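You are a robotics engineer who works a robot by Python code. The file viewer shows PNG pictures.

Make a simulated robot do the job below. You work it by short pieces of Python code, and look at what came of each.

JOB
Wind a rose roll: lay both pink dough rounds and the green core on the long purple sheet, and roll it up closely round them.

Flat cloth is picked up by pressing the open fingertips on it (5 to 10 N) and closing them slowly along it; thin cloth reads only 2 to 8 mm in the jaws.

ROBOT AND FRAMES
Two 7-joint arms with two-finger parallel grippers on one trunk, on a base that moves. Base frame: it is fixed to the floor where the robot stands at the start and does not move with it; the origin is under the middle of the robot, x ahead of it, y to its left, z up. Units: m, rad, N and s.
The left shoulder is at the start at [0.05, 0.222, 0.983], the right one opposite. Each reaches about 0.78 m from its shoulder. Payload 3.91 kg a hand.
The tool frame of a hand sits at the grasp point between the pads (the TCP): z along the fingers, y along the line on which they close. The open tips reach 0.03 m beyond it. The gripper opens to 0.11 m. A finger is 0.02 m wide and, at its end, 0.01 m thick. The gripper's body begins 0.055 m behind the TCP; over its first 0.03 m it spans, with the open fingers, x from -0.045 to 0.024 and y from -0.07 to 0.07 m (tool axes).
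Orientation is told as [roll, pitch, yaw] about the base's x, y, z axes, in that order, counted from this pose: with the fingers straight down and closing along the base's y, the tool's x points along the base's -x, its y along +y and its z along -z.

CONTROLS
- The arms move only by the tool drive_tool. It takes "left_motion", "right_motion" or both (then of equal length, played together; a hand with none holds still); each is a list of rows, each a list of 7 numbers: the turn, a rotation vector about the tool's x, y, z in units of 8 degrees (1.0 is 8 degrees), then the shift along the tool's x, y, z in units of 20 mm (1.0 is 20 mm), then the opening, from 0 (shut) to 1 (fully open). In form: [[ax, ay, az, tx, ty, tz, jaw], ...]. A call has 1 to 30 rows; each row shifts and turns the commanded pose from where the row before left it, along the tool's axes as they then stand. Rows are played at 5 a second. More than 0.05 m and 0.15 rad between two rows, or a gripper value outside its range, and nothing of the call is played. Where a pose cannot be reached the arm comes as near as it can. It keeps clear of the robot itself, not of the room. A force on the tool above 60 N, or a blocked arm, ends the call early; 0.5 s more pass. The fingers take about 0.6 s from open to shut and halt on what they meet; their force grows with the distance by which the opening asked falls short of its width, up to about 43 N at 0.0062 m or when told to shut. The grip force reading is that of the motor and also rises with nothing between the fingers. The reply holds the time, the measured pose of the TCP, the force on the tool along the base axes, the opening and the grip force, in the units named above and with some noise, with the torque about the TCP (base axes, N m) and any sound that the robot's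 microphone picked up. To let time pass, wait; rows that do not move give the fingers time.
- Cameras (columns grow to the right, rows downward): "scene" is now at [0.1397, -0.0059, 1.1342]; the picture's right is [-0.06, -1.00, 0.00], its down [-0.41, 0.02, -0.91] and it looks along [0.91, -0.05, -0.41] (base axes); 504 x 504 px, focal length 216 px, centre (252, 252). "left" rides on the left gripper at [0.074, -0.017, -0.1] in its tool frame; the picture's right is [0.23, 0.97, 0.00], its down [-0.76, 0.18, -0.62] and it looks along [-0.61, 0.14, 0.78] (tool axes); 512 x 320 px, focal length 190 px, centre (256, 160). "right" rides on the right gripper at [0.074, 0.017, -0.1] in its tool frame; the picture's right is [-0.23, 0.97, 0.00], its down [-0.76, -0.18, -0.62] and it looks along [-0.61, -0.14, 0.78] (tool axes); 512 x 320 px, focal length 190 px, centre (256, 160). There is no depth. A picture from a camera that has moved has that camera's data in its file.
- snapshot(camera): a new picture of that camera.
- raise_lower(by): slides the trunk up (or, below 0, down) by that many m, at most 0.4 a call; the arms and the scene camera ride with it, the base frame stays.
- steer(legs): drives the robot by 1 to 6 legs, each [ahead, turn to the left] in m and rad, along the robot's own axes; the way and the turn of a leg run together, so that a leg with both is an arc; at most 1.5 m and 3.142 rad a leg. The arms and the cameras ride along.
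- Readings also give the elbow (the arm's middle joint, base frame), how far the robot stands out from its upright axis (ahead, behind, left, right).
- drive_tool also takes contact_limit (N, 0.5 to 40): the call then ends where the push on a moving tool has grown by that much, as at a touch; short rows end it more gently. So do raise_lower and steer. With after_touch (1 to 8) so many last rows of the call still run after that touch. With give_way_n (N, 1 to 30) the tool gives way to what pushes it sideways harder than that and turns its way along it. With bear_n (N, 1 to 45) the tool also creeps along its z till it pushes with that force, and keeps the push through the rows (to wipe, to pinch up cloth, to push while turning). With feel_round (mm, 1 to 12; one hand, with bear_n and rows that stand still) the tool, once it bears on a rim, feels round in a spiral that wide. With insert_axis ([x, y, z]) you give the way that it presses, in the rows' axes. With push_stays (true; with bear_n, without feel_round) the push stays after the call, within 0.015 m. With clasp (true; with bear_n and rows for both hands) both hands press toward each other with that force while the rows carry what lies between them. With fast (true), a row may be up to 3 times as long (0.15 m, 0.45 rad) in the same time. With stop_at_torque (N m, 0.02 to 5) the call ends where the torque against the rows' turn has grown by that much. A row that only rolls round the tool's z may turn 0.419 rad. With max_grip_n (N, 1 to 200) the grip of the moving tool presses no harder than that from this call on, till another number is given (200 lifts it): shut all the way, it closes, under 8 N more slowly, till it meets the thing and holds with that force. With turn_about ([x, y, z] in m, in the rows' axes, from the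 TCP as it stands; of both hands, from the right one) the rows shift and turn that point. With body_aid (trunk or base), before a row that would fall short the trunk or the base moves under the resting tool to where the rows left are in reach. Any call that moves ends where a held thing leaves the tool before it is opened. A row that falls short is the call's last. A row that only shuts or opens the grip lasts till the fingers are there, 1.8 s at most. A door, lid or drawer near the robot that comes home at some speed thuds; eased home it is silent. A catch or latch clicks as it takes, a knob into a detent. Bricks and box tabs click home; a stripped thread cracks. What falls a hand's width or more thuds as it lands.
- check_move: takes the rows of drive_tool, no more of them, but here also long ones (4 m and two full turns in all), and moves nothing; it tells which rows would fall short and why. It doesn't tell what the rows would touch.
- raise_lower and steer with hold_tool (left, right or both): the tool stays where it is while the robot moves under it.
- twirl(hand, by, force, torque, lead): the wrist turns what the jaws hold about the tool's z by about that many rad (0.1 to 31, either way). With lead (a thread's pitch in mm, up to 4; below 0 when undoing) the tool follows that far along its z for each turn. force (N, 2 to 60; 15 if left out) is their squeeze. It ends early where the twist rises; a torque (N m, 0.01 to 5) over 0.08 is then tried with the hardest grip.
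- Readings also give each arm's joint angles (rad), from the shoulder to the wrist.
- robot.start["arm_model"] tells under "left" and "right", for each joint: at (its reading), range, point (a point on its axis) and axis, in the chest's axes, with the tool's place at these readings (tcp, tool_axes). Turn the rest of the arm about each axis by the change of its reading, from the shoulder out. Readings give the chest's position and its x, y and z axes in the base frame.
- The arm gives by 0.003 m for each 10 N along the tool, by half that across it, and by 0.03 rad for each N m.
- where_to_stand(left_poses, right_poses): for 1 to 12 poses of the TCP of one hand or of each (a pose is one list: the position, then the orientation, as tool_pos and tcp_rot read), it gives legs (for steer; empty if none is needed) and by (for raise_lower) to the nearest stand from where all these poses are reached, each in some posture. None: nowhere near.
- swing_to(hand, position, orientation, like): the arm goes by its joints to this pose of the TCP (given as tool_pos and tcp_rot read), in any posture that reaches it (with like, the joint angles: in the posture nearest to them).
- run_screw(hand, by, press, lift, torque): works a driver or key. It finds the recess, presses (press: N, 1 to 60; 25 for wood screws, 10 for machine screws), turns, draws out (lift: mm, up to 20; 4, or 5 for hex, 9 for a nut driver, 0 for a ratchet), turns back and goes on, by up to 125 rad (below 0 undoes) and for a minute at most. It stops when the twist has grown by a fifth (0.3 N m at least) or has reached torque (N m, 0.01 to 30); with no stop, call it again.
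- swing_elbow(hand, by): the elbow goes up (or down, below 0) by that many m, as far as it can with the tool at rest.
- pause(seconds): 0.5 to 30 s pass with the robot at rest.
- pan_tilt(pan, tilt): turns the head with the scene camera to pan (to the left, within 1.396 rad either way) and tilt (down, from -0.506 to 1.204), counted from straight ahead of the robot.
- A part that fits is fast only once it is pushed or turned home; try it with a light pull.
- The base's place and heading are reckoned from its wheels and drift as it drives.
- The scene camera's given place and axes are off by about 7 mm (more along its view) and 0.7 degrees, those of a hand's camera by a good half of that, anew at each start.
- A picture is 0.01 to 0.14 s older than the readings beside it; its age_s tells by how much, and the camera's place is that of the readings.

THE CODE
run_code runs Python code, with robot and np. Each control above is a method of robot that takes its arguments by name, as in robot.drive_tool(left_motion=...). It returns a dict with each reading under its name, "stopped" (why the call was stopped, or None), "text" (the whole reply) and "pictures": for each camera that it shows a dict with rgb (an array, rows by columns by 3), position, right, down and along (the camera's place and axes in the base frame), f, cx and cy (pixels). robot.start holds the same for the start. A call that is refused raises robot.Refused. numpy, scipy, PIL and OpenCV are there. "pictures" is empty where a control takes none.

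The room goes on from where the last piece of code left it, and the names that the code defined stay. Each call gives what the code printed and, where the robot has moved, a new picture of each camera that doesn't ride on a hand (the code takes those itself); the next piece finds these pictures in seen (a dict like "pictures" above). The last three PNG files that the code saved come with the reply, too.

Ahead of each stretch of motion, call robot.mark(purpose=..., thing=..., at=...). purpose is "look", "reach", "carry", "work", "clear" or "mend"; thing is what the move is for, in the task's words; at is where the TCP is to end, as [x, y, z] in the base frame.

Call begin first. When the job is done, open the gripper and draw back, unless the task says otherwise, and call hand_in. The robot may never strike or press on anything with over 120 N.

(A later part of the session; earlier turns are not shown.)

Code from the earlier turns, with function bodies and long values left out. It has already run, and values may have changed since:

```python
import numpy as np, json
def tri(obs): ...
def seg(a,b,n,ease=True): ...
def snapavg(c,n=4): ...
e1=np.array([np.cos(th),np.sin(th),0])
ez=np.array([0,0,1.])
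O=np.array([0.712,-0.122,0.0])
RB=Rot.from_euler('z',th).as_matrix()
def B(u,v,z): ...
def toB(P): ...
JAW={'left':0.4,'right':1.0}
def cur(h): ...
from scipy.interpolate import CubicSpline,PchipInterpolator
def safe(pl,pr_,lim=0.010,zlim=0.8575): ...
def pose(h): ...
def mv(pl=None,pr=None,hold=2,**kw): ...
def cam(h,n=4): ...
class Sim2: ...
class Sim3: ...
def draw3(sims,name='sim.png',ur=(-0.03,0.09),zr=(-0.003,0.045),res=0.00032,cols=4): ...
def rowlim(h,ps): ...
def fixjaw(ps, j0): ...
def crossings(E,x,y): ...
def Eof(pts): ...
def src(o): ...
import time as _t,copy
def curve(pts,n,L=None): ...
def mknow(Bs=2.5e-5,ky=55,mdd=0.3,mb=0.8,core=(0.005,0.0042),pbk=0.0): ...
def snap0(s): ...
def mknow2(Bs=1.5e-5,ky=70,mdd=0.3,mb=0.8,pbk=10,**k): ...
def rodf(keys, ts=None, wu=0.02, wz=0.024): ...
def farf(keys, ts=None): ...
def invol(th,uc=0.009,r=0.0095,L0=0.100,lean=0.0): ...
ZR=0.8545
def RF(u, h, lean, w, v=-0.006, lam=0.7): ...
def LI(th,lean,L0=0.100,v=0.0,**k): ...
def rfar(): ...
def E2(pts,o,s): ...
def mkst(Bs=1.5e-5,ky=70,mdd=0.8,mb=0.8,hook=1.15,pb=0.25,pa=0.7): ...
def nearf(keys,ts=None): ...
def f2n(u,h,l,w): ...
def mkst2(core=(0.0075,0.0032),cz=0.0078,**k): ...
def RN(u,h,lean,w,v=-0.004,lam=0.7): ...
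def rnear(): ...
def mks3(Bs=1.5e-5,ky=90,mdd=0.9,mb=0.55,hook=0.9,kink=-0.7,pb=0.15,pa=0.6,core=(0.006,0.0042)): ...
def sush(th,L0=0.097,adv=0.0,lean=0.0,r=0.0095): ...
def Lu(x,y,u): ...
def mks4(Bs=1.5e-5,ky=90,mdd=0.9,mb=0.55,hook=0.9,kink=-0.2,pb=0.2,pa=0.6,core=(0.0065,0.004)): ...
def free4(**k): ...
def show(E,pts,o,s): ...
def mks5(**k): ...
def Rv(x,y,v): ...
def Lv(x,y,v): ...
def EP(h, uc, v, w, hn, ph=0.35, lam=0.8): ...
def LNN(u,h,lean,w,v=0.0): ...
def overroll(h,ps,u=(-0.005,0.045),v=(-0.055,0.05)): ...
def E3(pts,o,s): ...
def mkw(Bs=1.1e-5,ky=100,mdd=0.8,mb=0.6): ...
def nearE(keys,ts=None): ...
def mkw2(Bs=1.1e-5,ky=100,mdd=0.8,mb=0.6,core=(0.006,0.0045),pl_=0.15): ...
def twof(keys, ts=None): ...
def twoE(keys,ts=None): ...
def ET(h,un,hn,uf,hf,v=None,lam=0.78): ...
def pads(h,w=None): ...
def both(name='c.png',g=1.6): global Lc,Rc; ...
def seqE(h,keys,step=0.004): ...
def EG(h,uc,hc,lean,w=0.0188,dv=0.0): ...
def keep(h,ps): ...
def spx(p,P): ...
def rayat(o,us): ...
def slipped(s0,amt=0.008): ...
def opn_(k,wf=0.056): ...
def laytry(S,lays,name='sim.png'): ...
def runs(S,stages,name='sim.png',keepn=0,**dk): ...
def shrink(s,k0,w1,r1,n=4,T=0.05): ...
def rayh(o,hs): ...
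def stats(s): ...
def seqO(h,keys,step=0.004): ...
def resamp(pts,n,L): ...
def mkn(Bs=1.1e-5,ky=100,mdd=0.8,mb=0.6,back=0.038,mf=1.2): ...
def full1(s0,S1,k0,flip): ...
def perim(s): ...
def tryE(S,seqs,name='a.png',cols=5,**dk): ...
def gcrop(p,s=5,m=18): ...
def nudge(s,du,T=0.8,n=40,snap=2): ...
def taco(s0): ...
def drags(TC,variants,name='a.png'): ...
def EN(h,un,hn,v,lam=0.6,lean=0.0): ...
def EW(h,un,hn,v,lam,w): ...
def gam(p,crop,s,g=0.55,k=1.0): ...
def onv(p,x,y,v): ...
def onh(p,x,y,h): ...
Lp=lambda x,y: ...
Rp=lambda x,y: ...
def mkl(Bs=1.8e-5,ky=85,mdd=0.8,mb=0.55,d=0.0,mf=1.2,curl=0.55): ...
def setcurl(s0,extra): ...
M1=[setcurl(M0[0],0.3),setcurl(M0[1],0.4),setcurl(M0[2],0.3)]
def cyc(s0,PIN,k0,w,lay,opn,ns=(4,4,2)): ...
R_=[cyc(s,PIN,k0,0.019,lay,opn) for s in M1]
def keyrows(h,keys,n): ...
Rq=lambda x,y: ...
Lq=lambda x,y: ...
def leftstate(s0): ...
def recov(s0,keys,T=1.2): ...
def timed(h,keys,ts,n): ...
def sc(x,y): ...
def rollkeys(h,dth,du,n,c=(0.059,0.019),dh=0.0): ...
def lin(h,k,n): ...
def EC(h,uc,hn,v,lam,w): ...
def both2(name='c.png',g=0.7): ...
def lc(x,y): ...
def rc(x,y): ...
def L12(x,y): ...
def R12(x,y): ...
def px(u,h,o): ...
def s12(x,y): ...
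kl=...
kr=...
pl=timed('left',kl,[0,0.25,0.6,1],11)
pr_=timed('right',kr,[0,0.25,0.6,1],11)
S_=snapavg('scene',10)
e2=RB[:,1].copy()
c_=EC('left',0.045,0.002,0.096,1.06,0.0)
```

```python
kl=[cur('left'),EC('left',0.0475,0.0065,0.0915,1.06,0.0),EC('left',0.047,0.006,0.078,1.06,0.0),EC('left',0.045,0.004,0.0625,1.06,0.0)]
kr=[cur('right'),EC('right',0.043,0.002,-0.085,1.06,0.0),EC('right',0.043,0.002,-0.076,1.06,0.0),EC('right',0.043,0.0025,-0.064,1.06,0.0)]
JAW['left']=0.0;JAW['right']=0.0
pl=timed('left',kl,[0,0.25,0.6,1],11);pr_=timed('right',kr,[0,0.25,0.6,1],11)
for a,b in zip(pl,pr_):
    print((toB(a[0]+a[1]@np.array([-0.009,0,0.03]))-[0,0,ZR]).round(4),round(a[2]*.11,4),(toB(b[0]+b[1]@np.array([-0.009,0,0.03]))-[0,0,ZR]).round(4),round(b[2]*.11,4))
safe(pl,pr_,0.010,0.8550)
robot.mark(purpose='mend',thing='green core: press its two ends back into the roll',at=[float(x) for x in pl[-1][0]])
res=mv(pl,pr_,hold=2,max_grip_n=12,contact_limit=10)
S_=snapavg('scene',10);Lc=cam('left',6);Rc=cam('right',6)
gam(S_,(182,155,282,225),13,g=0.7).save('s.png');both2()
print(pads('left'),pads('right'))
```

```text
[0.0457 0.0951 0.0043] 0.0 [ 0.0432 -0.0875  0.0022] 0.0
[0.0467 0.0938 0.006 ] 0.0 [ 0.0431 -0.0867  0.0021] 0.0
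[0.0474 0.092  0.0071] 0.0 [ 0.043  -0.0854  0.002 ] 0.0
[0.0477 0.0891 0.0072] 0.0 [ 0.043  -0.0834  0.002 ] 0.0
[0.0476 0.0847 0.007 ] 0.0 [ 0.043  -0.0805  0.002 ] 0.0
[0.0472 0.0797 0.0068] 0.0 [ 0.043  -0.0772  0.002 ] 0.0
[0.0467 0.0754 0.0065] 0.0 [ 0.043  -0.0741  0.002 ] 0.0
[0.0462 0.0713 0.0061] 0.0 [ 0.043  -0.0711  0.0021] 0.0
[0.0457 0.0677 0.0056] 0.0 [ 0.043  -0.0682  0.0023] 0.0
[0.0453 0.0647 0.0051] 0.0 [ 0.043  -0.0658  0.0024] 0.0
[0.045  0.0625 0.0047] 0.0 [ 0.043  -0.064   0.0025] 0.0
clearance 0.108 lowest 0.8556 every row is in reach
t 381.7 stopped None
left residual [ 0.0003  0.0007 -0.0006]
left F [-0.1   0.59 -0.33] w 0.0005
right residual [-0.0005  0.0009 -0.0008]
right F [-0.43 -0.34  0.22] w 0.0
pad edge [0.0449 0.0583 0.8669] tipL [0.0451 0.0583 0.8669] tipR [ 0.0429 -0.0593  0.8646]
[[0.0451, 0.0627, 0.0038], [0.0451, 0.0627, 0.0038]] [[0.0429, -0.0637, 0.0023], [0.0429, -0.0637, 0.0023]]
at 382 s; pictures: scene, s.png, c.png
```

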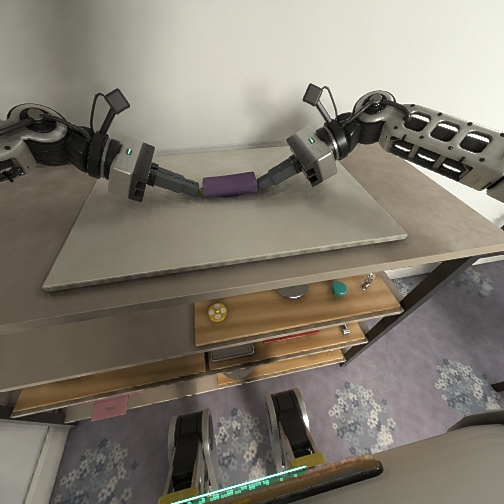

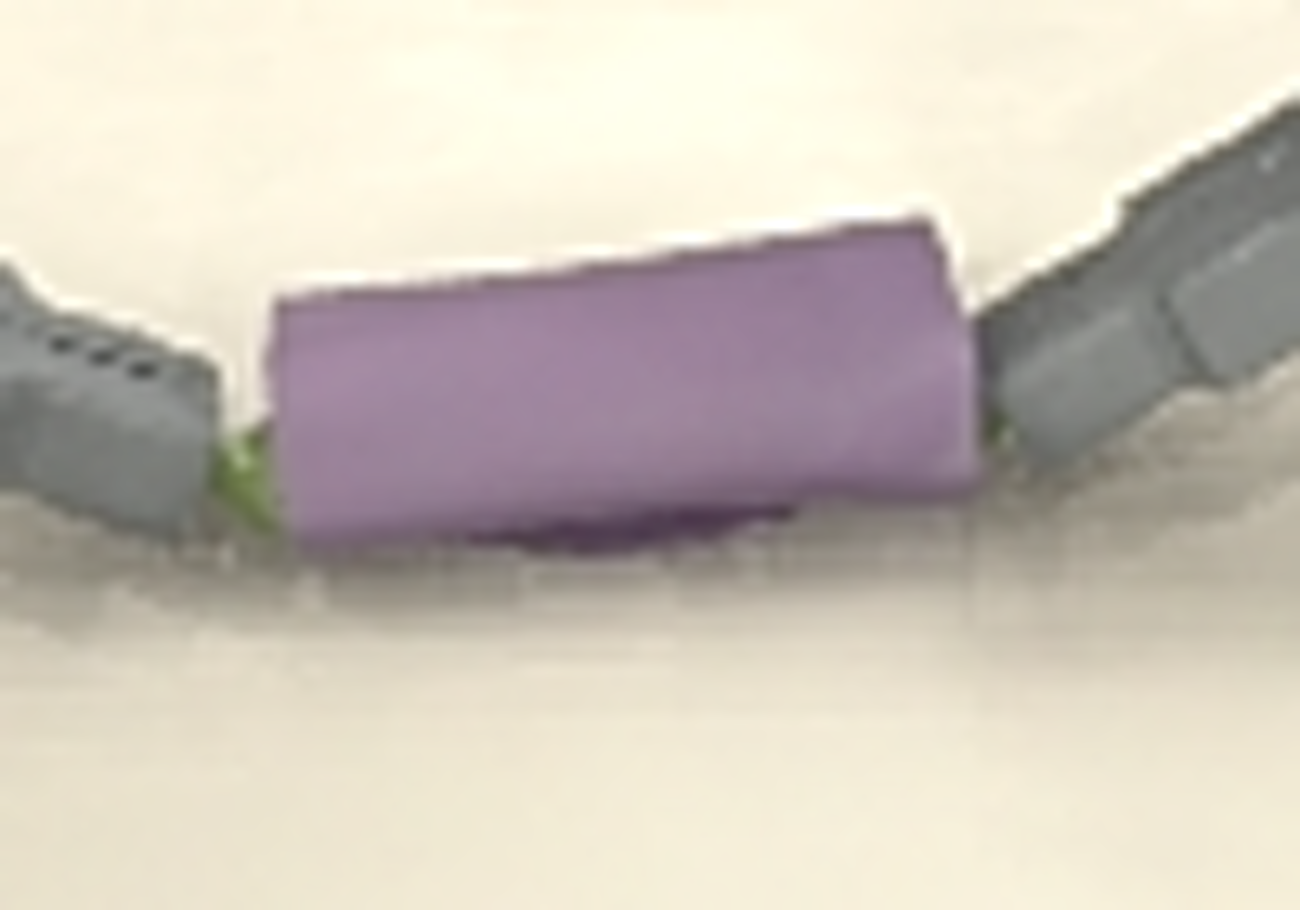

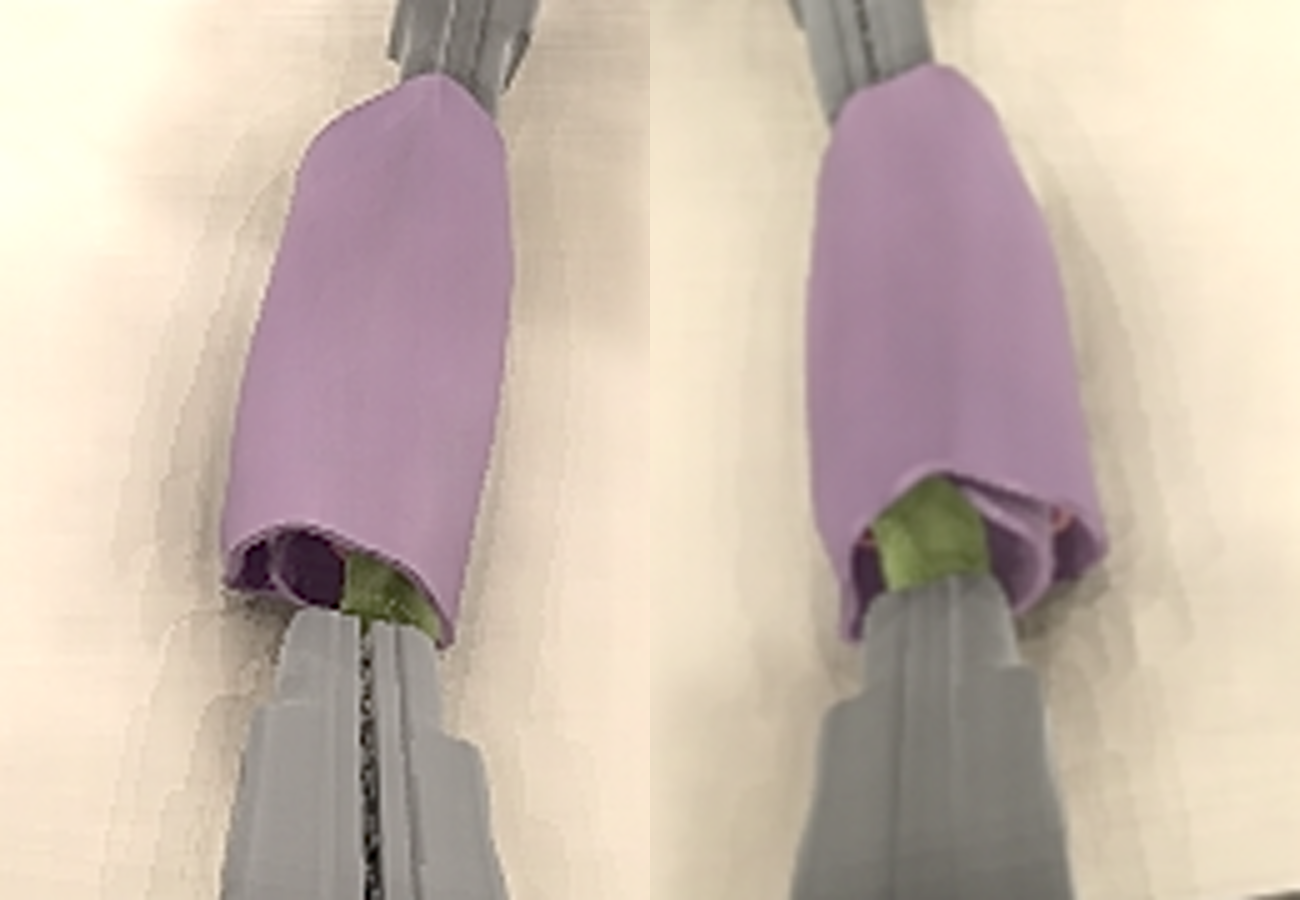

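```python
pl=seg(cur('left'),EC('left',0.0465,0.0038,0.0525,1.06,0.0),5);pr_=seg(cur('right'),EC('right',0.0435,0.004,-0.0558,1.06,0.0),5)
safe(pl,pr_,0.010,0.8550)
robot.mark(purpose='mend',thing='green core: press its two ends flush with the roll',at=[float(x) for x in pl[-1][0]])
res=mv(pl,pr_,hold=2,contact_limit=10)
S_=snapavg('scene',10);Lc=cam('left',6);Rc=cam('right',6)
gam(S_,(182,155,282,225),13,g=0.7).save('s.png');both2()
print(pads('left'),pads('right'))
```

```text
clearance 0.0897 lowest 0.8561 every row is in reach
t 383.3 stopped None
left residual [-0.0004 -0.0001 -0.0003]
left F [0.39 0.42 0.26] w 0.0005
right residual [ 0.     -0.0002  0.002 ]
right F [ 0.01 -0.48  0.  ] w 0.0
pad edge [0.0462 0.0481 0.8668] tipL [0.0464 0.0481 0.8668] tipR [ 0.0435 -0.0514  0.867 ]
[[0.0464, 0.0525, 0.0037], [0.0464, 0.0525, 0.0037]] [[0.0435, -0.0558, 0.0046], [0.0435, -0.0558, 0.0046]]
at 383 s; pictures: scene, s.png, c.png
```

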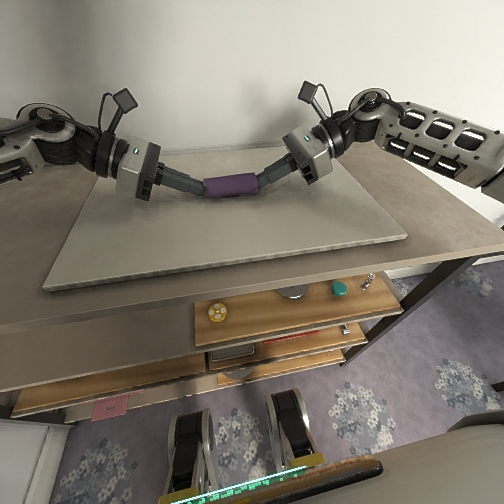

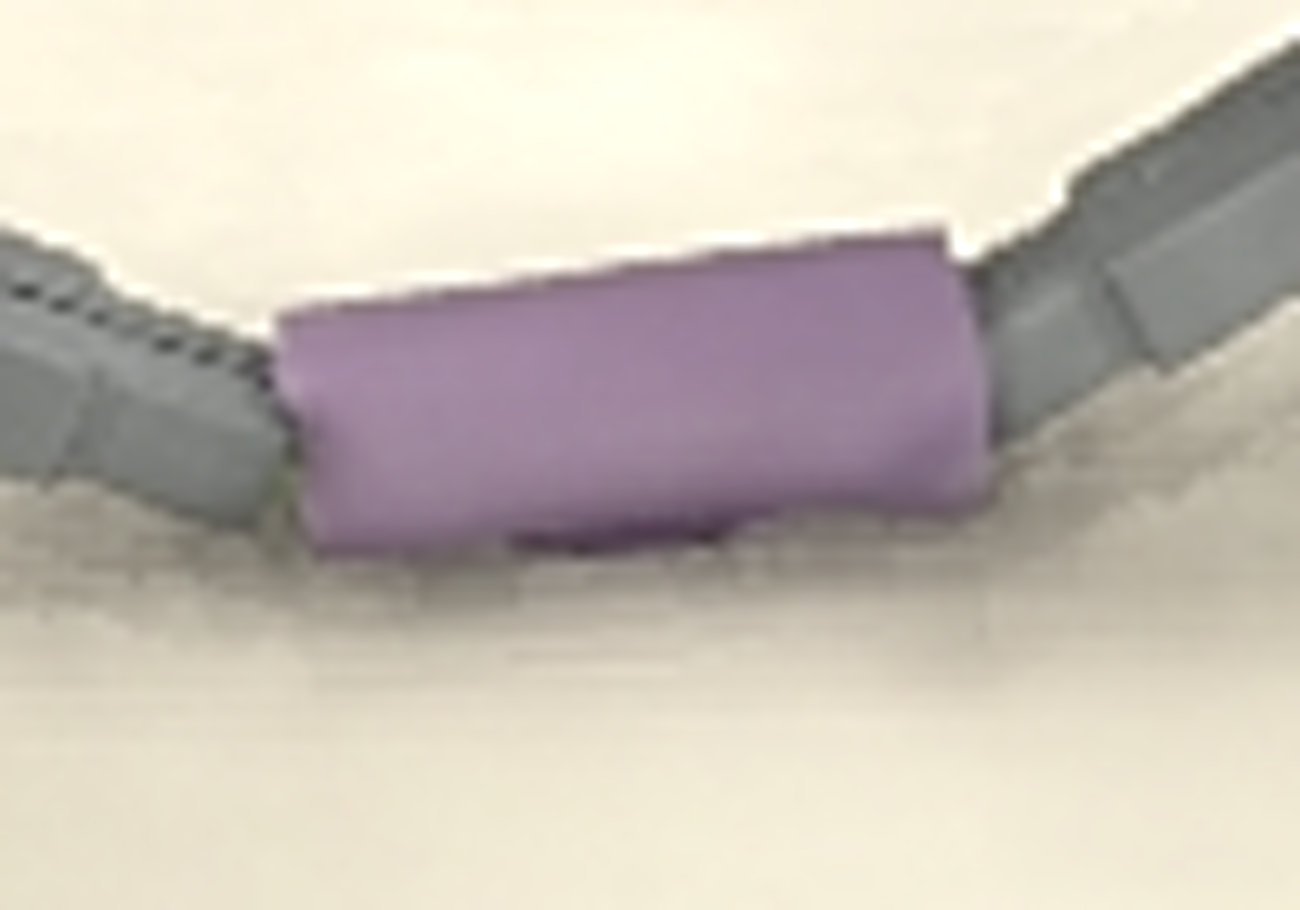

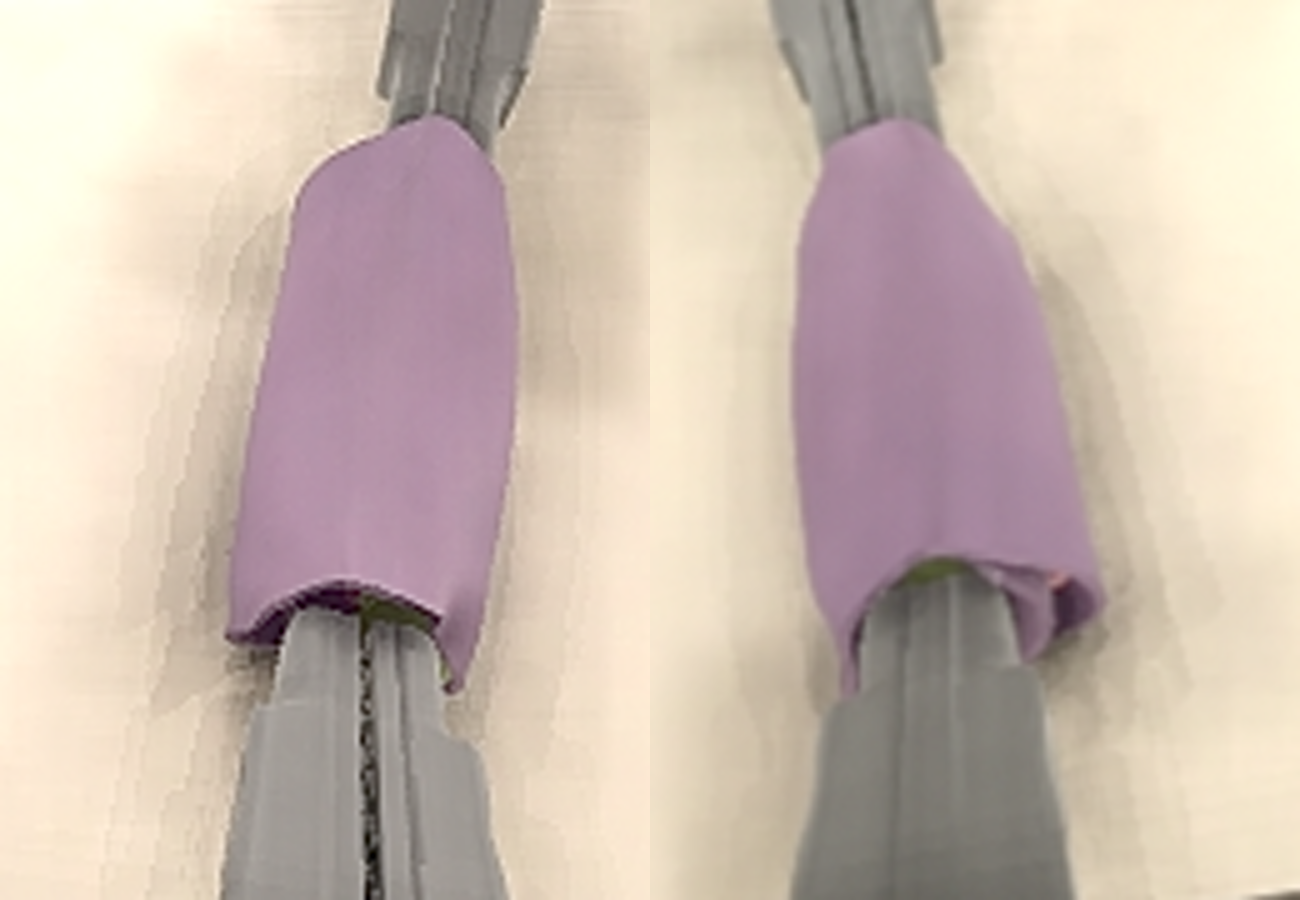

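```python
def prep(s0,mdd=None,mb=None):
    s=copy.deepcopy(s0);s.snaps=[]
    if mdd: s.par['mdd']=mdd
    if mb: s.par['mb']=mb
    c0=s.cz.copy();co=s.cores.copy()
    tgt=np.array([s.X[s.id==0][:,0].min()+0.0165+0.0155j]*2)+[0,s.OFF]
    for k in range(1,9):
        s.cz=c0+(tgt-c0)*k/8;s.cores=co+(np.array([(0.001,0.009),(0.0005,0.009)])-co)*k/8;s.cv[:]=0
        s.run(lambda x:[],0.03,0)
    s.run(lambda x:[],0.6,1);print(stats(s),perim(s),s.cz.round(4));return s
N0=[prep(R_[0]),prep(R_[2]),prep(M1[0])]
draw3(N0,ur=(-0.03,0.09),cols=1)
```

```text
(565, np.float64(0.0444), np.float64(0.0327), np.float64(0.0264), np.float64(0.0186), array([0.029 , 0.0009])) 0.1239 [0.0352+0.0146j 1.0355+0.0134j]
(576, np.float64(0.0428), np.float64(0.0338), np.float64(0.0254), np.float64(0.0183), array([0.0331, 0.0009])) 0.122 [0.0411+0.0157j 1.0411+0.0144j]
(477, np.float64(0.0502), np.float64(0.0305), np.float64(0.0357), np.float64(0.022), array([0.008 , 0.0007])) 0.131 [0.001 +0.0129j 1.0015+0.0119j]
at 383 s; pictures: sim.png
```

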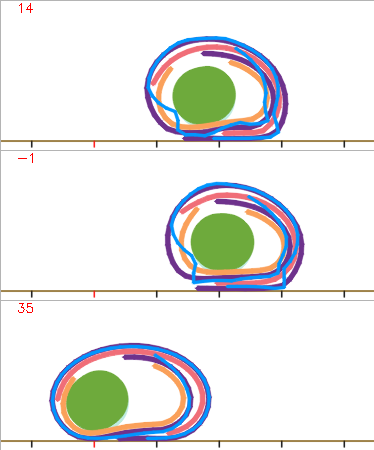

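```python
def twoB(keys,ts=None):
    g=twof(keys,ts);return lambda x:g(x)+[q+1.0 for q in g(x)]
def ext(s):
    Z=s.X[s.id==0];return Z[:,0].min()-0.001,Z[:,0].max()+0.001
def trial(s0,keys,T,fun=twoB,n=4,rel=None):
    s=copy.deepcopy(s0);s.snaps=s.snaps[-1:];a,b=ext(s);K=np.array(keys)+[a,0,b,0]
    s.run(fun(K),T,n);print(' held',stats(s),perim(s))
    if rel is not None:
        s.run(fun(np.r_[K[-1:],K[-1:]+rel]),0.6,1);s.run(lambda x:[],0.5,1);print(' free',stats(s),perim(s))
    return s
T1=[]
for s0 in N0[:2]:
    T1.append(trial(s0,[(-0.002,0.005,0.002,0.002),(0.008,0.0035,-0.002,0.002),(0.016,0.0035,-0.002,0.002)],1.2,rel=[(-0.008,0.002,0.004,0.002),(-0.025,0.006,0.015,0.006)]))
draw3(T1,ur=(-0.005,0.09),cols=4)
```

```text
held (594, np.float64(0.0322), np.float64(0.0392), np.float64(0.026), np.float64(0.0169), array([0.0304, 0.0002])) 0.1223
 free (567, np.float64(0.0386), np.float64(0.0354), np.float64(0.0244), np.float64(0.0182), array([0.0298, 0.0009])) 0.1229
 held (610, np.float64(0.0325), np.float64(0.0392), np.float64(0.0235), np.float64(0.0164), array([0.0333, 0.0007])) 0.1207
 free (588, np.float64(0.0394), np.float64(0.0355), np.float64(0.0227), np.float64(0.0174), array([0.0334, 0.0009])) 0.1207
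at 383 s; pictures: sim.png
```

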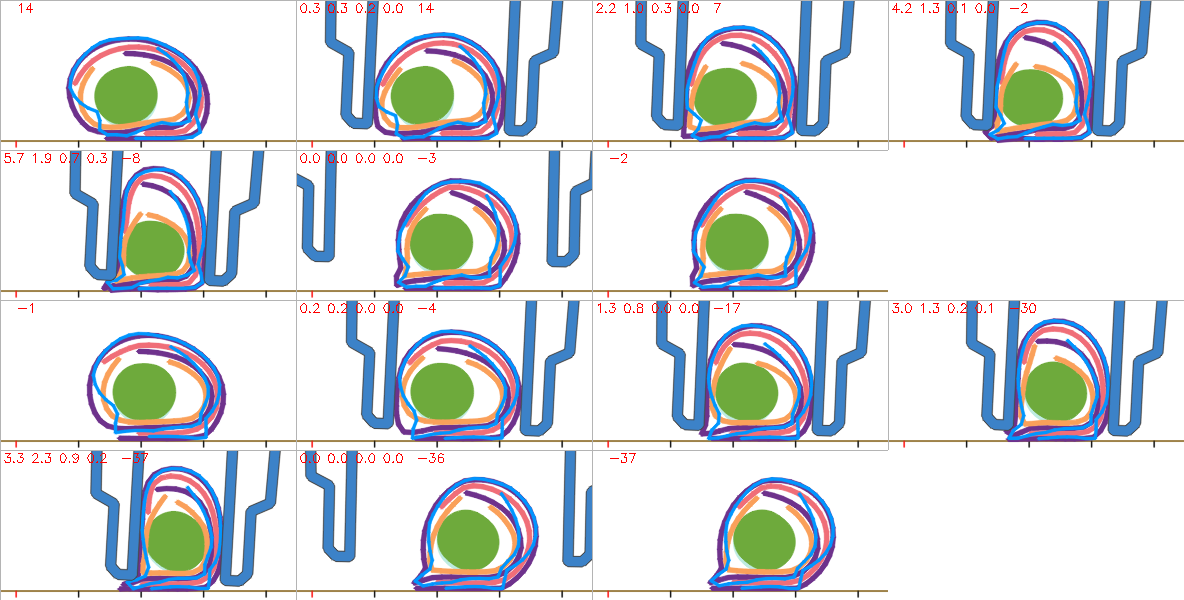

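```python
for nm,(x,y) in dict(tip=(600,553),wall=(620,530),top=(620,262),topL=(280,318),topR=(940,228)).items():
    print(nm,rayh(sc(x,y),[0.002,0.005,0.01,0.02,0.03,0.04]))
for nm,o in dict(wallLm=lc(517,400),wallLl=lc(490,580),wallLr=lc(512,240),backLm=lc(258,380),backLl=lc(232,590),wallRm=rc(794,400),wallRr=rc(812,580),wallRl=rc(803,230),backRm=rc(1057,360),backRr=rc(1095,560)).items():
    print(nm,rayh(o,[0.005,0.01,0.02,0.03]))
gam(Lc,(225,100,290,155),14,g=0.55,k=0.9).save('l.png');gam(Rc,(228,95,293,150),14,g=0.55,k=0.9).save('r.png')
```

```text
tip [[0.0255, 0.0045, 0.002], [0.0211, 0.0048, 0.005], [0.0138, 0.0052, 0.01], [-0.0008, 0.0061, 0.02], [-0.0154, 0.007, 0.03], [-0.03, 0.0079, 0.04]]
wall [[0.0307, 0.0009, 0.002], [0.0263, 0.0012, 0.005], [0.0189, 0.0017, 0.01], [0.0041, 0.0028, 0.02], [-0.0108, 0.0038, 0.03], [-0.0256, 0.0048, 0.04]]
top [[0.1074, -0.0084, 0.002], [0.102, -0.008, 0.005], [0.093, -0.0073, 0.01], [0.0751, -0.0059, 0.02], [0.0571, -0.0045, 0.03], [0.0391, -0.0031, 0.04]]
topL [[0.1003, 0.048, 0.002], [0.095, 0.0477, 0.005], [0.0862, 0.0473, 0.01], [0.0685, 0.0464, 0.02], [0.0508, 0.0455, 0.03], [0.0331, 0.0446, 0.04]]
topR [[0.1083, -0.063, 0.002], [0.1029, -0.0619, 0.005], [0.0939, -0.0601, 0.01], [0.0759, -0.0564, 0.02], [0.0579, -0.0528, 0.03], [0.0398, -0.0491, 0.04]]
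wallLm [[0.0203, -0.0274, 0.005], [0.0219, -0.0218, 0.01], [0.025, -0.0107, 0.02], [0.0281, 0.0004, 0.03]]
wallLl [[0.0231, 0.0183, 0.005], [0.0246, 0.0222, 0.01], [0.0275, 0.0301, 0.02], [0.0304, 0.0379, 0.03]]
wallLr [[0.0241, -0.0742, 0.005], [0.0255, -0.0669, 0.01], [0.0284, -0.0525, 0.02], [0.0312, -0.038, 0.03]]
backLm [[0.0721, -0.0155, 0.005], [0.0718, -0.0104, 0.01], [0.0712, -0.0001, 0.02], [0.0706, 0.0102, 0.03]]
backLl [[0.0688, 0.0326, 0.005], [0.0687, 0.036, 0.01], [0.0683, 0.0428, 0.02], [0.0679, 0.0497, 0.03]]
wallRm [[0.0208, 0.0138, 0.005], [0.0223, 0.0084, 0.01], [0.0253, -0.0024, 0.02], [0.0283, -0.0132, 0.03]]
wallRr [[0.0216, -0.0284, 0.005], [0.0231, -0.0322, 0.01], [0.0261, -0.0398, 0.02], [0.029, -0.0475, 0.03]]
wallRl [[0.0256, 0.0597, 0.005], [0.0269, 0.0526, 0.01], [0.0295, 0.0383, 0.02], [0.0322, 0.0241, 0.03]]
backRm [[0.0709, 0.0072, 0.005], [0.0706, 0.002, 0.01], [0.0698, -0.0083, 0.02], [0.0691, -0.0186, 0.03]]
backRr [[0.07, -0.0371, 0.005], [0.0696, -0.0406, 0.01], [0.069, -0.0476, 0.02], [0.0683, -0.0546, 0.03]]
at 383 s; pictures: l.png, r.png
```

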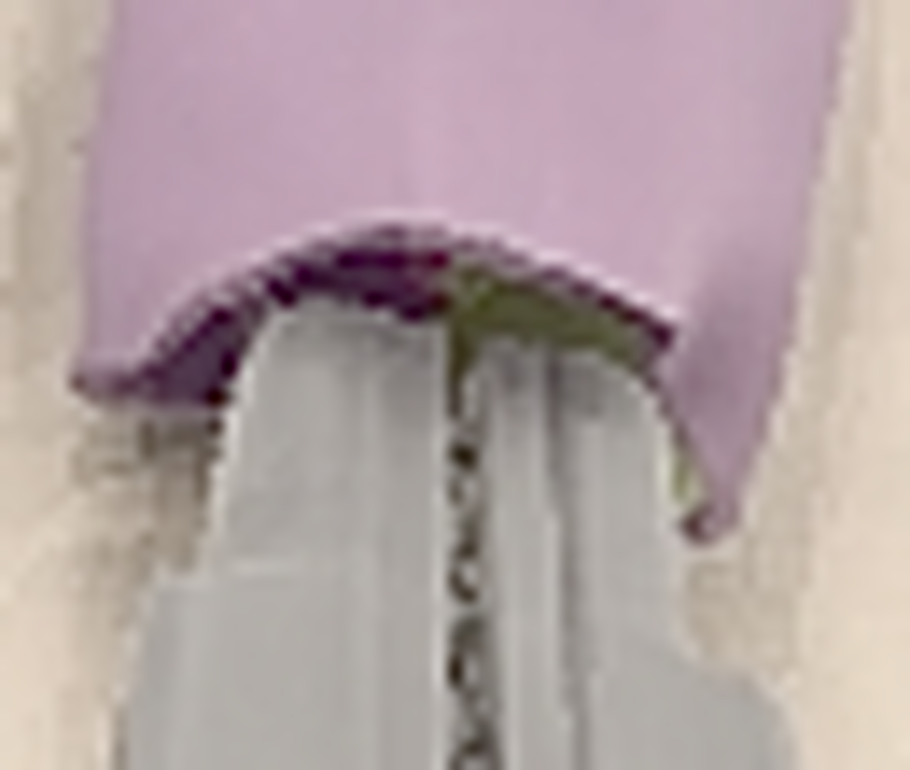

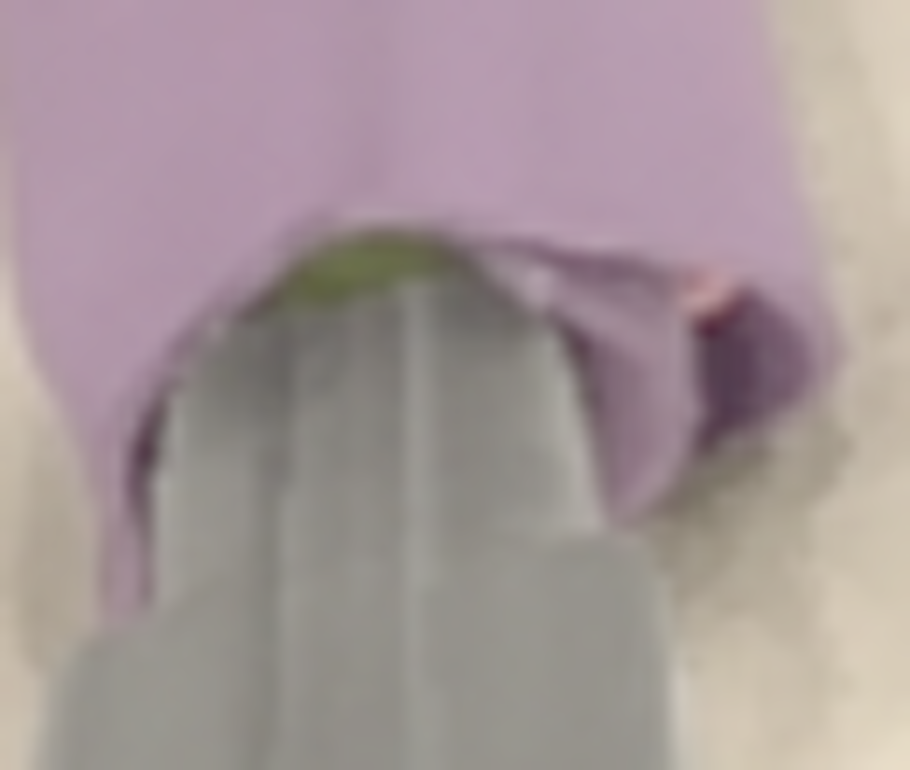

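```python
D=[(0.005,0.001,0,1.06),(0.0105,0.004,0,1.06),(0.015,0.013,0,1.05),(0.020,0.025,0,1.03),(0.026,0.037,0.015,1.0),(0.033,0.046,0.035,0.98),(0.039,0.052,0.052,0.96),(0.042,0.055,0.062,0.95)]
pl=[EC('left',0.0465,0.0037+dh,0.0525+dv,lam,w) for dv,dh,w,lam in D];pr_=[EC('right',0.0435,0.0046+dh,-0.0558-dv-min(dv*0.2,0.002),lam,w) for dv,dh,w,lam in D]
print(rowlim('left',pl),rowlim('right',pr_))
safe(pl,pr_,0.010,0.8550)
robot.mark(purpose='clear',thing='rose roll: draw the fingertips out of its ends',at=[float(x) for x in pl[-1][0]])
res=mv(pl,pr_,hold=1)
S_=snapavg('scene',10);Lc=cam('left',6);Rc=cam('right',6)
gam(S_,(182,155,282,225),13,g=0.7).save('s.png');both2()
print(pads('left'),pads('right'))
```

```text
(np.float64(0.03), np.float64(0.0137)) (np.float64(0.03), np.float64(0.0137))
clearance 0.1007 lowest 0.859 every row is in reach
t 385.4 stopped None
left residual [ 0.     -0.0011 -0.0005]
left F [-0.27  0.24  0.8 ] w 0.0626
right residual [-0.0003 -0.0018 -0.0013]
right F [ 0.42 -0.57 -0.3 ] w 0.0623
pad edge [0.0152 0.0889 0.9211] tipL [0.0465 0.0889 0.9211] tipR [ 0.0434 -0.0951  0.921 ]
[[0.0155, 0.0941, 0.0586], [0.0775, 0.0941, 0.0586]] [[0.0124, -0.1004, 0.0592], [0.0744, -0.1004, 0.0591]]
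at 385 s; pictures: scene, s.png, c.png
```

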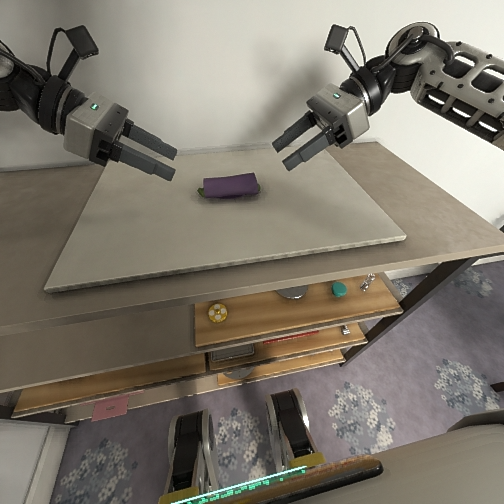

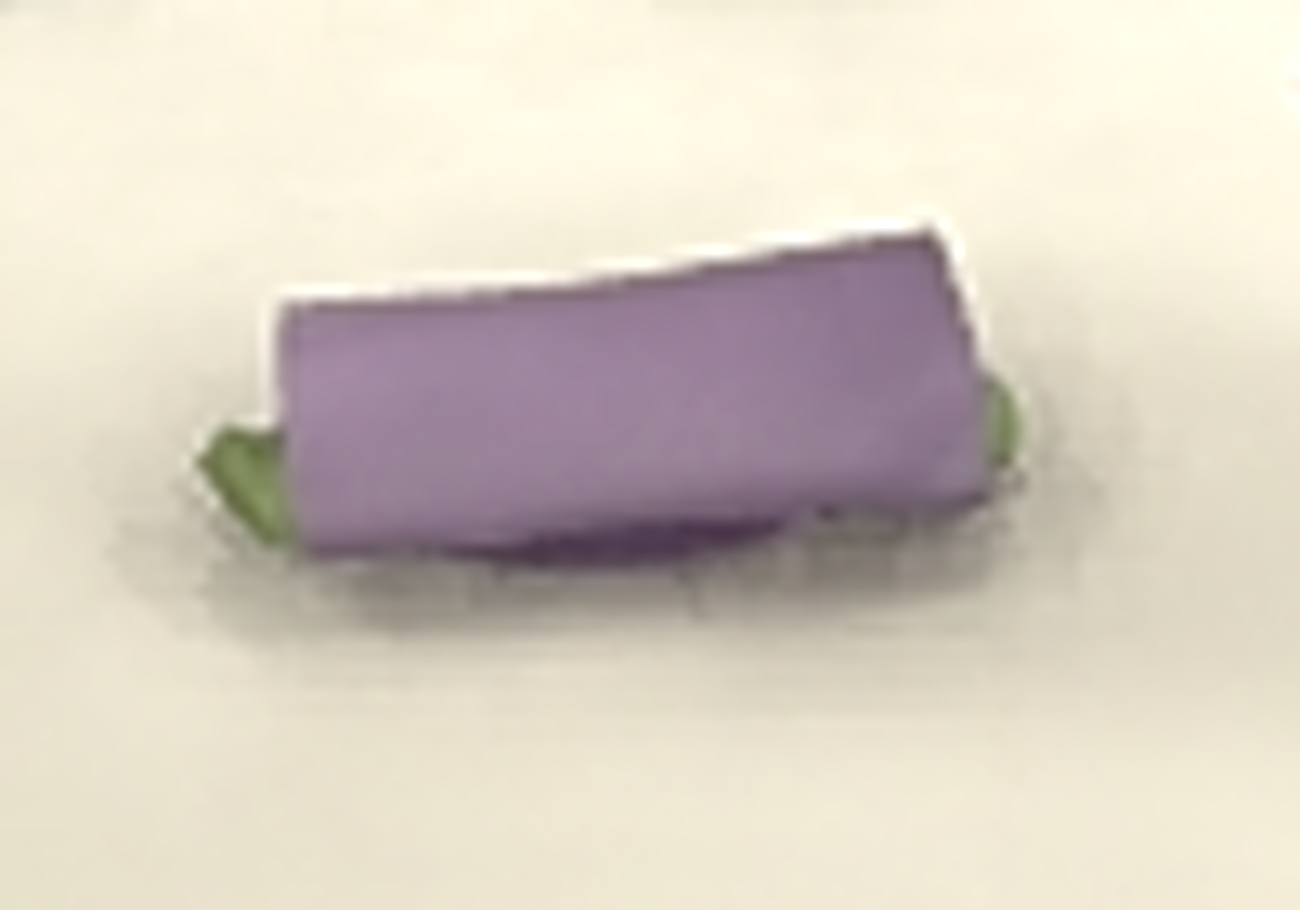

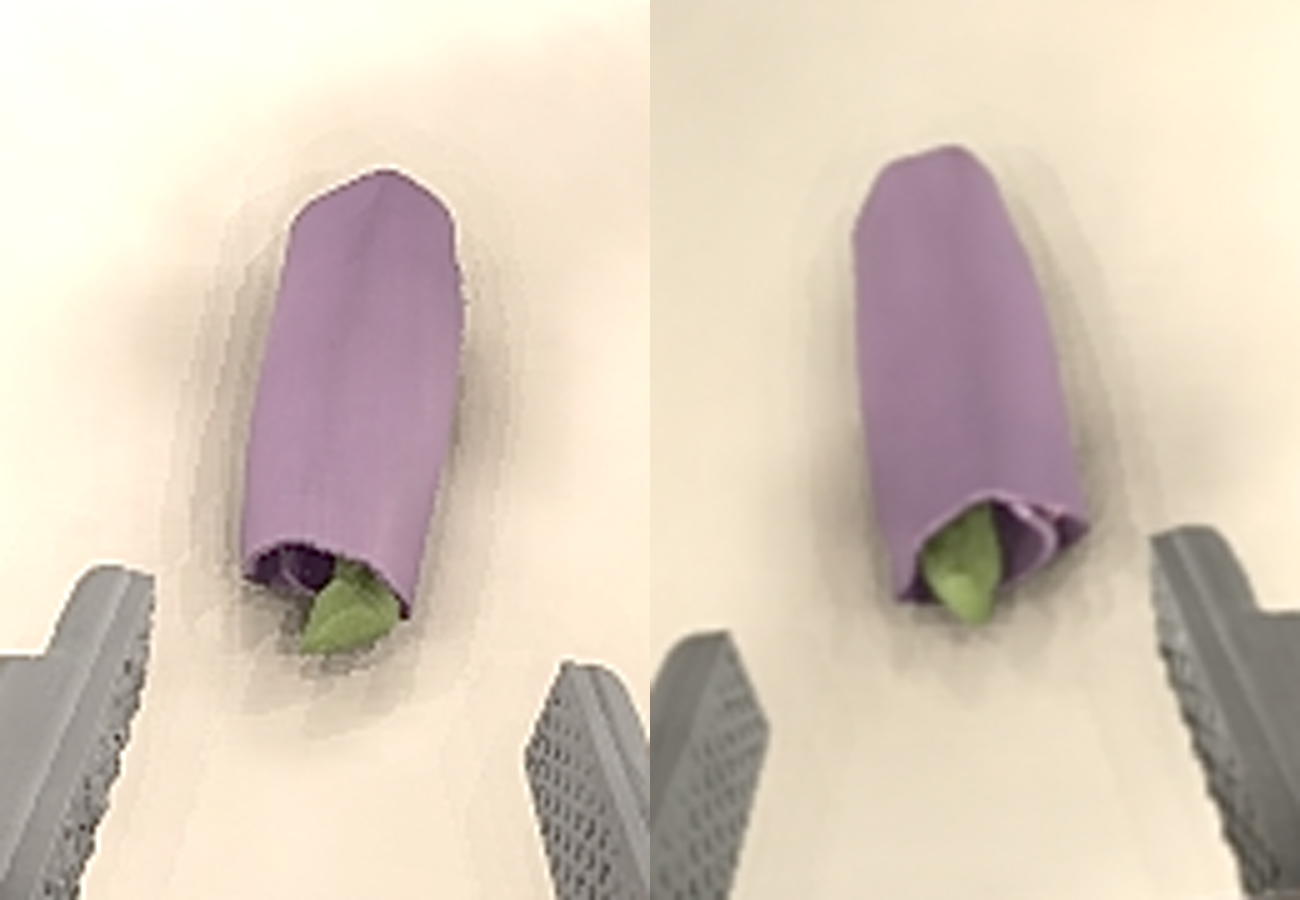

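```python
print(S_['position'])
for nm,(x,y) in dict(tip=(600,567),wall=(620,530),top=(620,282),topL=(285,303),topR=(935,230),coreL=(197,460),coreR=(1020,430)).items():
    print(nm,rayh(sc(x,y),[0.002,0.005,0.01,0.02,0.03,0.04]))
for nm,o in dict(wallLm=lc(457,400),wallLl=lc(428,540),wallLr=lc(458,260),backLm=lc(257,385),backLl=lc(242,540),wallRm=rc(860,380),wallRr=rc(882,540),wallRl=rc(853,240),backRm=rc(1052,340),backRr=rc(1083,490),cL=lc(315,655),cR=rc(975,625)).items():
    print(nm,rayh(o,[0.005,0.01,0.02,0.03]))
Lc=cam('left',12);Rc=cam('right',12)
gam(Lc,(226,95,276,140),18,g=0.5,k=0.9).save('l.png');gam(Rc,(238,88,292,133),18,g=0.5,k=0.9).save('r.png')
```

```text
[ 0.3829 -0.1431  1.1021]
tip [[0.0262, 0.0048, 0.002], [0.0219, 0.005, 0.005], [0.0146, 0.0055, 0.01], [0.0002, 0.0063, 0.02], [-0.0143, 0.0072, 0.03], [-0.0287, 0.0081, 0.04]]
wall [[0.0351, 0.0007, 0.002], [0.0306, 0.001, 0.005], [0.0232, 0.0015, 0.01], [0.0084, 0.0026, 0.02], [-0.0064, 0.0036, 0.03], [-0.0212, 0.0046, 0.04]]
top [[0.1062, -0.008, 0.002], [0.1009, -0.0075, 0.005], [0.092, -0.0069, 0.01], [0.0743, -0.0055, 0.02], [0.0566, -0.0041, 0.03], [0.0389, -0.0027, 0.04]]
topL [[0.11, 0.0473, 0.002], [0.1046, 0.0471, 0.005], [0.0957, 0.0467, 0.01], [0.0778, 0.0458, 0.02], [0.06, 0.0449, 0.03], [0.0421, 0.044, 0.04]]
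topR [[0.113, -0.063, 0.002], [0.1076, -0.0619, 0.005], [0.0986, -0.0601, 0.01], [0.0807, -0.0565, 0.02], [0.0627, -0.0529, 0.03], [0.0447, -0.0492, 0.04]]
coreL [[0.066, 0.0628, 0.002], [0.0611, 0.0623, 0.005], [0.0531, 0.0616, 0.01], [0.037, 0.0601, 0.02], [0.021, 0.0586, 0.03], [0.0049, 0.0571, 0.04]]
coreR [[0.0502, -0.0642, 0.002], [0.0455, -0.0631, 0.005], [0.0378, -0.0612, 0.01], [0.0224, -0.0575, 0.02], [0.007, -0.0539, 0.03], [-0.0085, -0.0502, 0.04]]
wallLm [[0.0236, -0.0217, 0.005], [0.0246, -0.0173, 0.01], [0.0266, -0.0087, 0.02], [0.0286, 0.0, 0.03]]
wallLl [[0.0262, 0.0213, 0.005], [0.0271, 0.0245, 0.01], [0.029, 0.0311, 0.02], [0.0309, 0.0377, 0.03]]
wallLr [[0.0284, -0.067, 0.005], [0.0293, -0.0615, 0.01], [0.0311, -0.0506, 0.02], [0.0328, -0.0397, 0.03]]
backLm [[0.0747, -0.011, 0.005], [0.0744, -0.0069, 0.01], [0.0739, 0.0012, 0.02], [0.0734, 0.0094, 0.03]]
backLl [[0.0707, 0.0328, 0.005], [0.0705, 0.0358, 0.01], [0.0702, 0.0418, 0.02], [0.0699, 0.0478, 0.03]]
wallRm [[0.0254, 0.0103, 0.005], [0.0263, 0.006, 0.01], [0.0281, -0.0027, 0.02], [0.03, -0.0114, 0.03]]
wallRr [[0.0254, -0.0357, 0.005], [0.0263, -0.0389, 0.01], [0.0282, -0.0452, 0.02], [0.03, -0.0516, 0.03]]
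wallRl [[0.0286, 0.054, 0.005], [0.0295, 0.0486, 0.01], [0.0311, 0.0376, 0.02], [0.0328, 0.0267, 0.03]]
backRm [[0.0737, 0.0076, 0.005], [0.0734, 0.0034, 0.01], [0.0727, -0.0052, 0.02], [0.0721, -0.0138, 0.03]]
backRr [[0.0736, -0.0348, 0.005], [0.0733, -0.038, 0.01], [0.0727, -0.0444, 0.02], [0.072, -0.0508, 0.03]]
cL [[0.049, 0.0582, 0.005], [0.0494, 0.0605, 0.01], [0.0501, 0.0652, 0.02], [0.0509, 0.07, 0.03]]
cR [[0.044, -0.0625, 0.005], [0.0444, -0.065, 0.01], [0.0453, -0.07, 0.02], [0.0462, -0.075, 0.03]]
at 385 s; pictures: l.png, r.png
```

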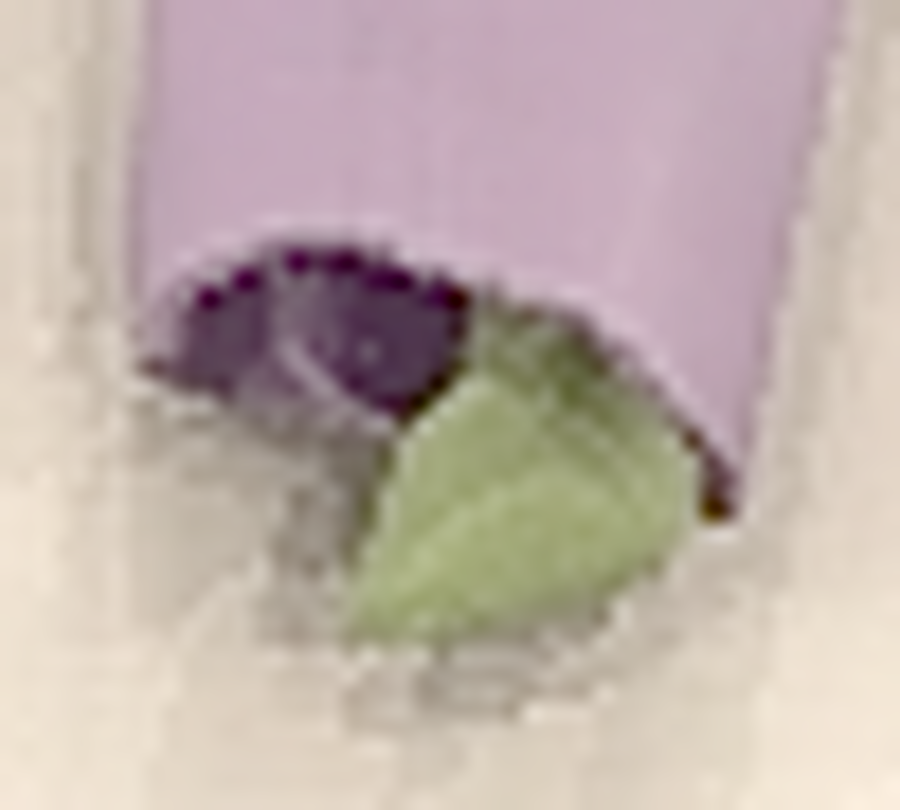

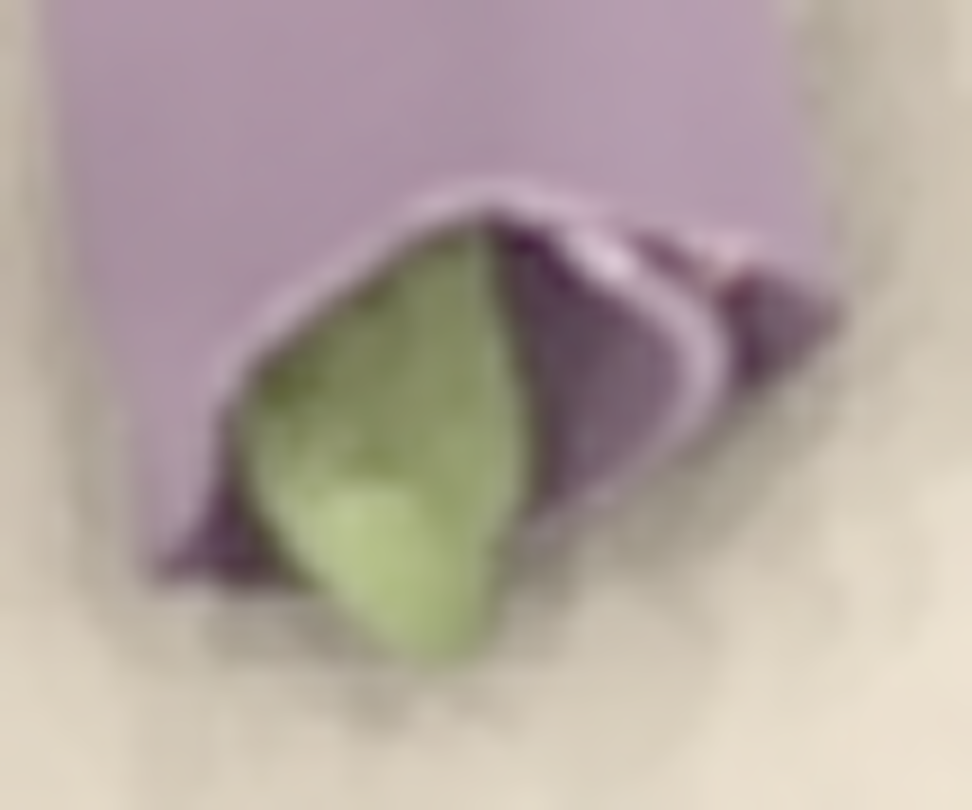

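```python
from scipy.interpolate import CubicSpline
print([(k,(R_[0].id==k).sum()) for k in range(4)],R_[0].mg.sum(),getattr(R_[0],'cm',None))
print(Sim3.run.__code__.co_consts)
def build(Bs,ky,mdd,mb=0.55,r=0.0085,scale=1.0):
    s=copy.deepcopy(R_[0]);s.kb=s.kb*Bs/s.par['Bs'];s.ty=s.ty*ky/s.par['ky'];s.par.update(Bs=Bs,ky=ky,mdd=mdd,mb=mb);s.snaps=[]
    K=np.array([(0.026,0.0009),(0.04,0.0009),(0.055,0.0009),(0.064,0.002),(0.0705,0.007),(0.0725,0.014),(0.069,0.022),(0.060,0.0275),(0.049,0.029),(0.038,0.027),(0.030,0.0215),(0.0268,0.014),(0.029,0.0075),(0.035,0.0045),(0.045,0.0047),(0.055,0.0048),(0.063,0.007),(0.0668,0.014),(0.064,0.0205),(0.057,0.0242),(0.049,0.0252),(0.041,0.024),(0.034,0.0205)])
    d=np.r_[0,np.cumsum(np.linalg.norm(np.diff(K,axis=0),axis=1))];f=PchipInterpolator(d,K);f=CubicSpline(d,K);tt=np.linspace(0,d[-1],3000);C=f(tt);C[:,1]=np.maximum(C[:,1],0.0009)
    def samp(C,s0,l0):
        L=np.r_[0,np.cumsum(np.linalg.norm(np.diff(C,axis=0),axis=1))];q=s0+np.r_[0,np.cumsum(l0)];return np.c_[np.interp(q,L,C[:,0]),np.interp(q,L,C[:,1])]
    T=np.gradient(C,axis=0);T/=np.linalg.norm(T,axis=1)[:,None];Cin=C+0.0019*np.c_[-T[:,1],T[:,0]]
    l0=lambda k:s.l0[s.id[s.sg]==k]
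    s.X[s.id==0]=samp(C,0,l0(0));s.X[s.id==3]=s.X[s.cp[0]]+[s.OFF,0]
    return s,Cin,samp,l0
s,Cin,samp,l0=build(1.2e-5,120,0.7)
for k in (1,2):
    Z=R_[0].X[R_[0].id==k];Z0=R_[0].X[R_[0].id==0];print(k,l0(k).sum(),Z[0],Z[-1],[np.argsort(np.linalg.norm(Z0-Z[j],axis=1))[:4] for j in (0,-1)])
```

```text
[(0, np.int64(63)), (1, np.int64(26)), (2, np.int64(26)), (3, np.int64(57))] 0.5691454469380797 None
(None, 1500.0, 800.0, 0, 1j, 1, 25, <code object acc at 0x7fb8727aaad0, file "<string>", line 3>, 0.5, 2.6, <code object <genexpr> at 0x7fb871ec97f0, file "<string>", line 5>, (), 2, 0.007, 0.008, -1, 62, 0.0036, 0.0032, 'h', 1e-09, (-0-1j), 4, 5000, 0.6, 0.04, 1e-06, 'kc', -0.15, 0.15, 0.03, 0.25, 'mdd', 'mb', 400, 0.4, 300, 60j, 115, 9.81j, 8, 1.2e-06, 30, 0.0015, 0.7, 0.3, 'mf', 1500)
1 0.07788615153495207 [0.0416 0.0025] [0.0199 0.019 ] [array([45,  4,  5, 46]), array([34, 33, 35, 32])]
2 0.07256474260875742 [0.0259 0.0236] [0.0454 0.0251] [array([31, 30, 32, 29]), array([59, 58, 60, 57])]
at 385 s; pictures: none, as the robot has not moved
```

```python
def make(Bs,ky,mdd,mb=0.55,r=0.008):
    s,Cin,samp,l0=build(Bs,ky,mdd,mb)
    s.X[s.id==1]=samp(Cin,0.0095,l0(1));s.X[s.id==2]=samp(Cin,0.0900,l0(2))
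    s.V[:]=0;s.H[:]=0;s.Hb[:]=0;s.Hc[:]=0;s.Hf={};s.cs[:]=0;s.tp[:]=0;s.th0=Sim2.angles(s)
    s.cores=np.array([(0.001,r),(0.0005,r)]);s.cz=np.array([0.042+0.0156j,s.OFF+0.042+0.014j]);s.ca=0.;s.cv[:]=0;s.cw=0.
    s.run(lambda x:[],0.02,1);s.run(lambda x:[],1.2,2);print(Bs,ky,mdd,stats(s),perim(s),np.round(ext(s),4),s.cz[0].round(4));return s
N1=[make(1.8e-5,85,0.7),make(1.2e-5,120,0.7),make(0.8e-5,120,0.7)]
draw3(N1,ur=(0.0,0.12),cols=3)
```

```text
1.8e-05 85 0.7 (458, np.float64(0.0954), np.float64(0.0293), np.float64(0.0663), np.float64(0.0254), array([0.026 , 0.0009])) 0.1664 [0.025  0.1224] (0.091+0.0139j)
1.2e-05 120 0.7 (419, np.float64(0.1025), np.float64(0.0264), np.float64(0.0728), np.float64(0.0269), array([0.026 , 0.0009])) 0.1719 [0.025  0.1295] (0.0978+0.0128j)
8e-06 120 0.7 (499, np.float64(0.0858), np.float64(0.0265), np.float64(0.0513), np.float64(0.0223), array([0.026 , 0.0009])) 0.154 [0.025  0.1128] (0.0754+0.0149j)
at 385 s; pictures: sim.png
```

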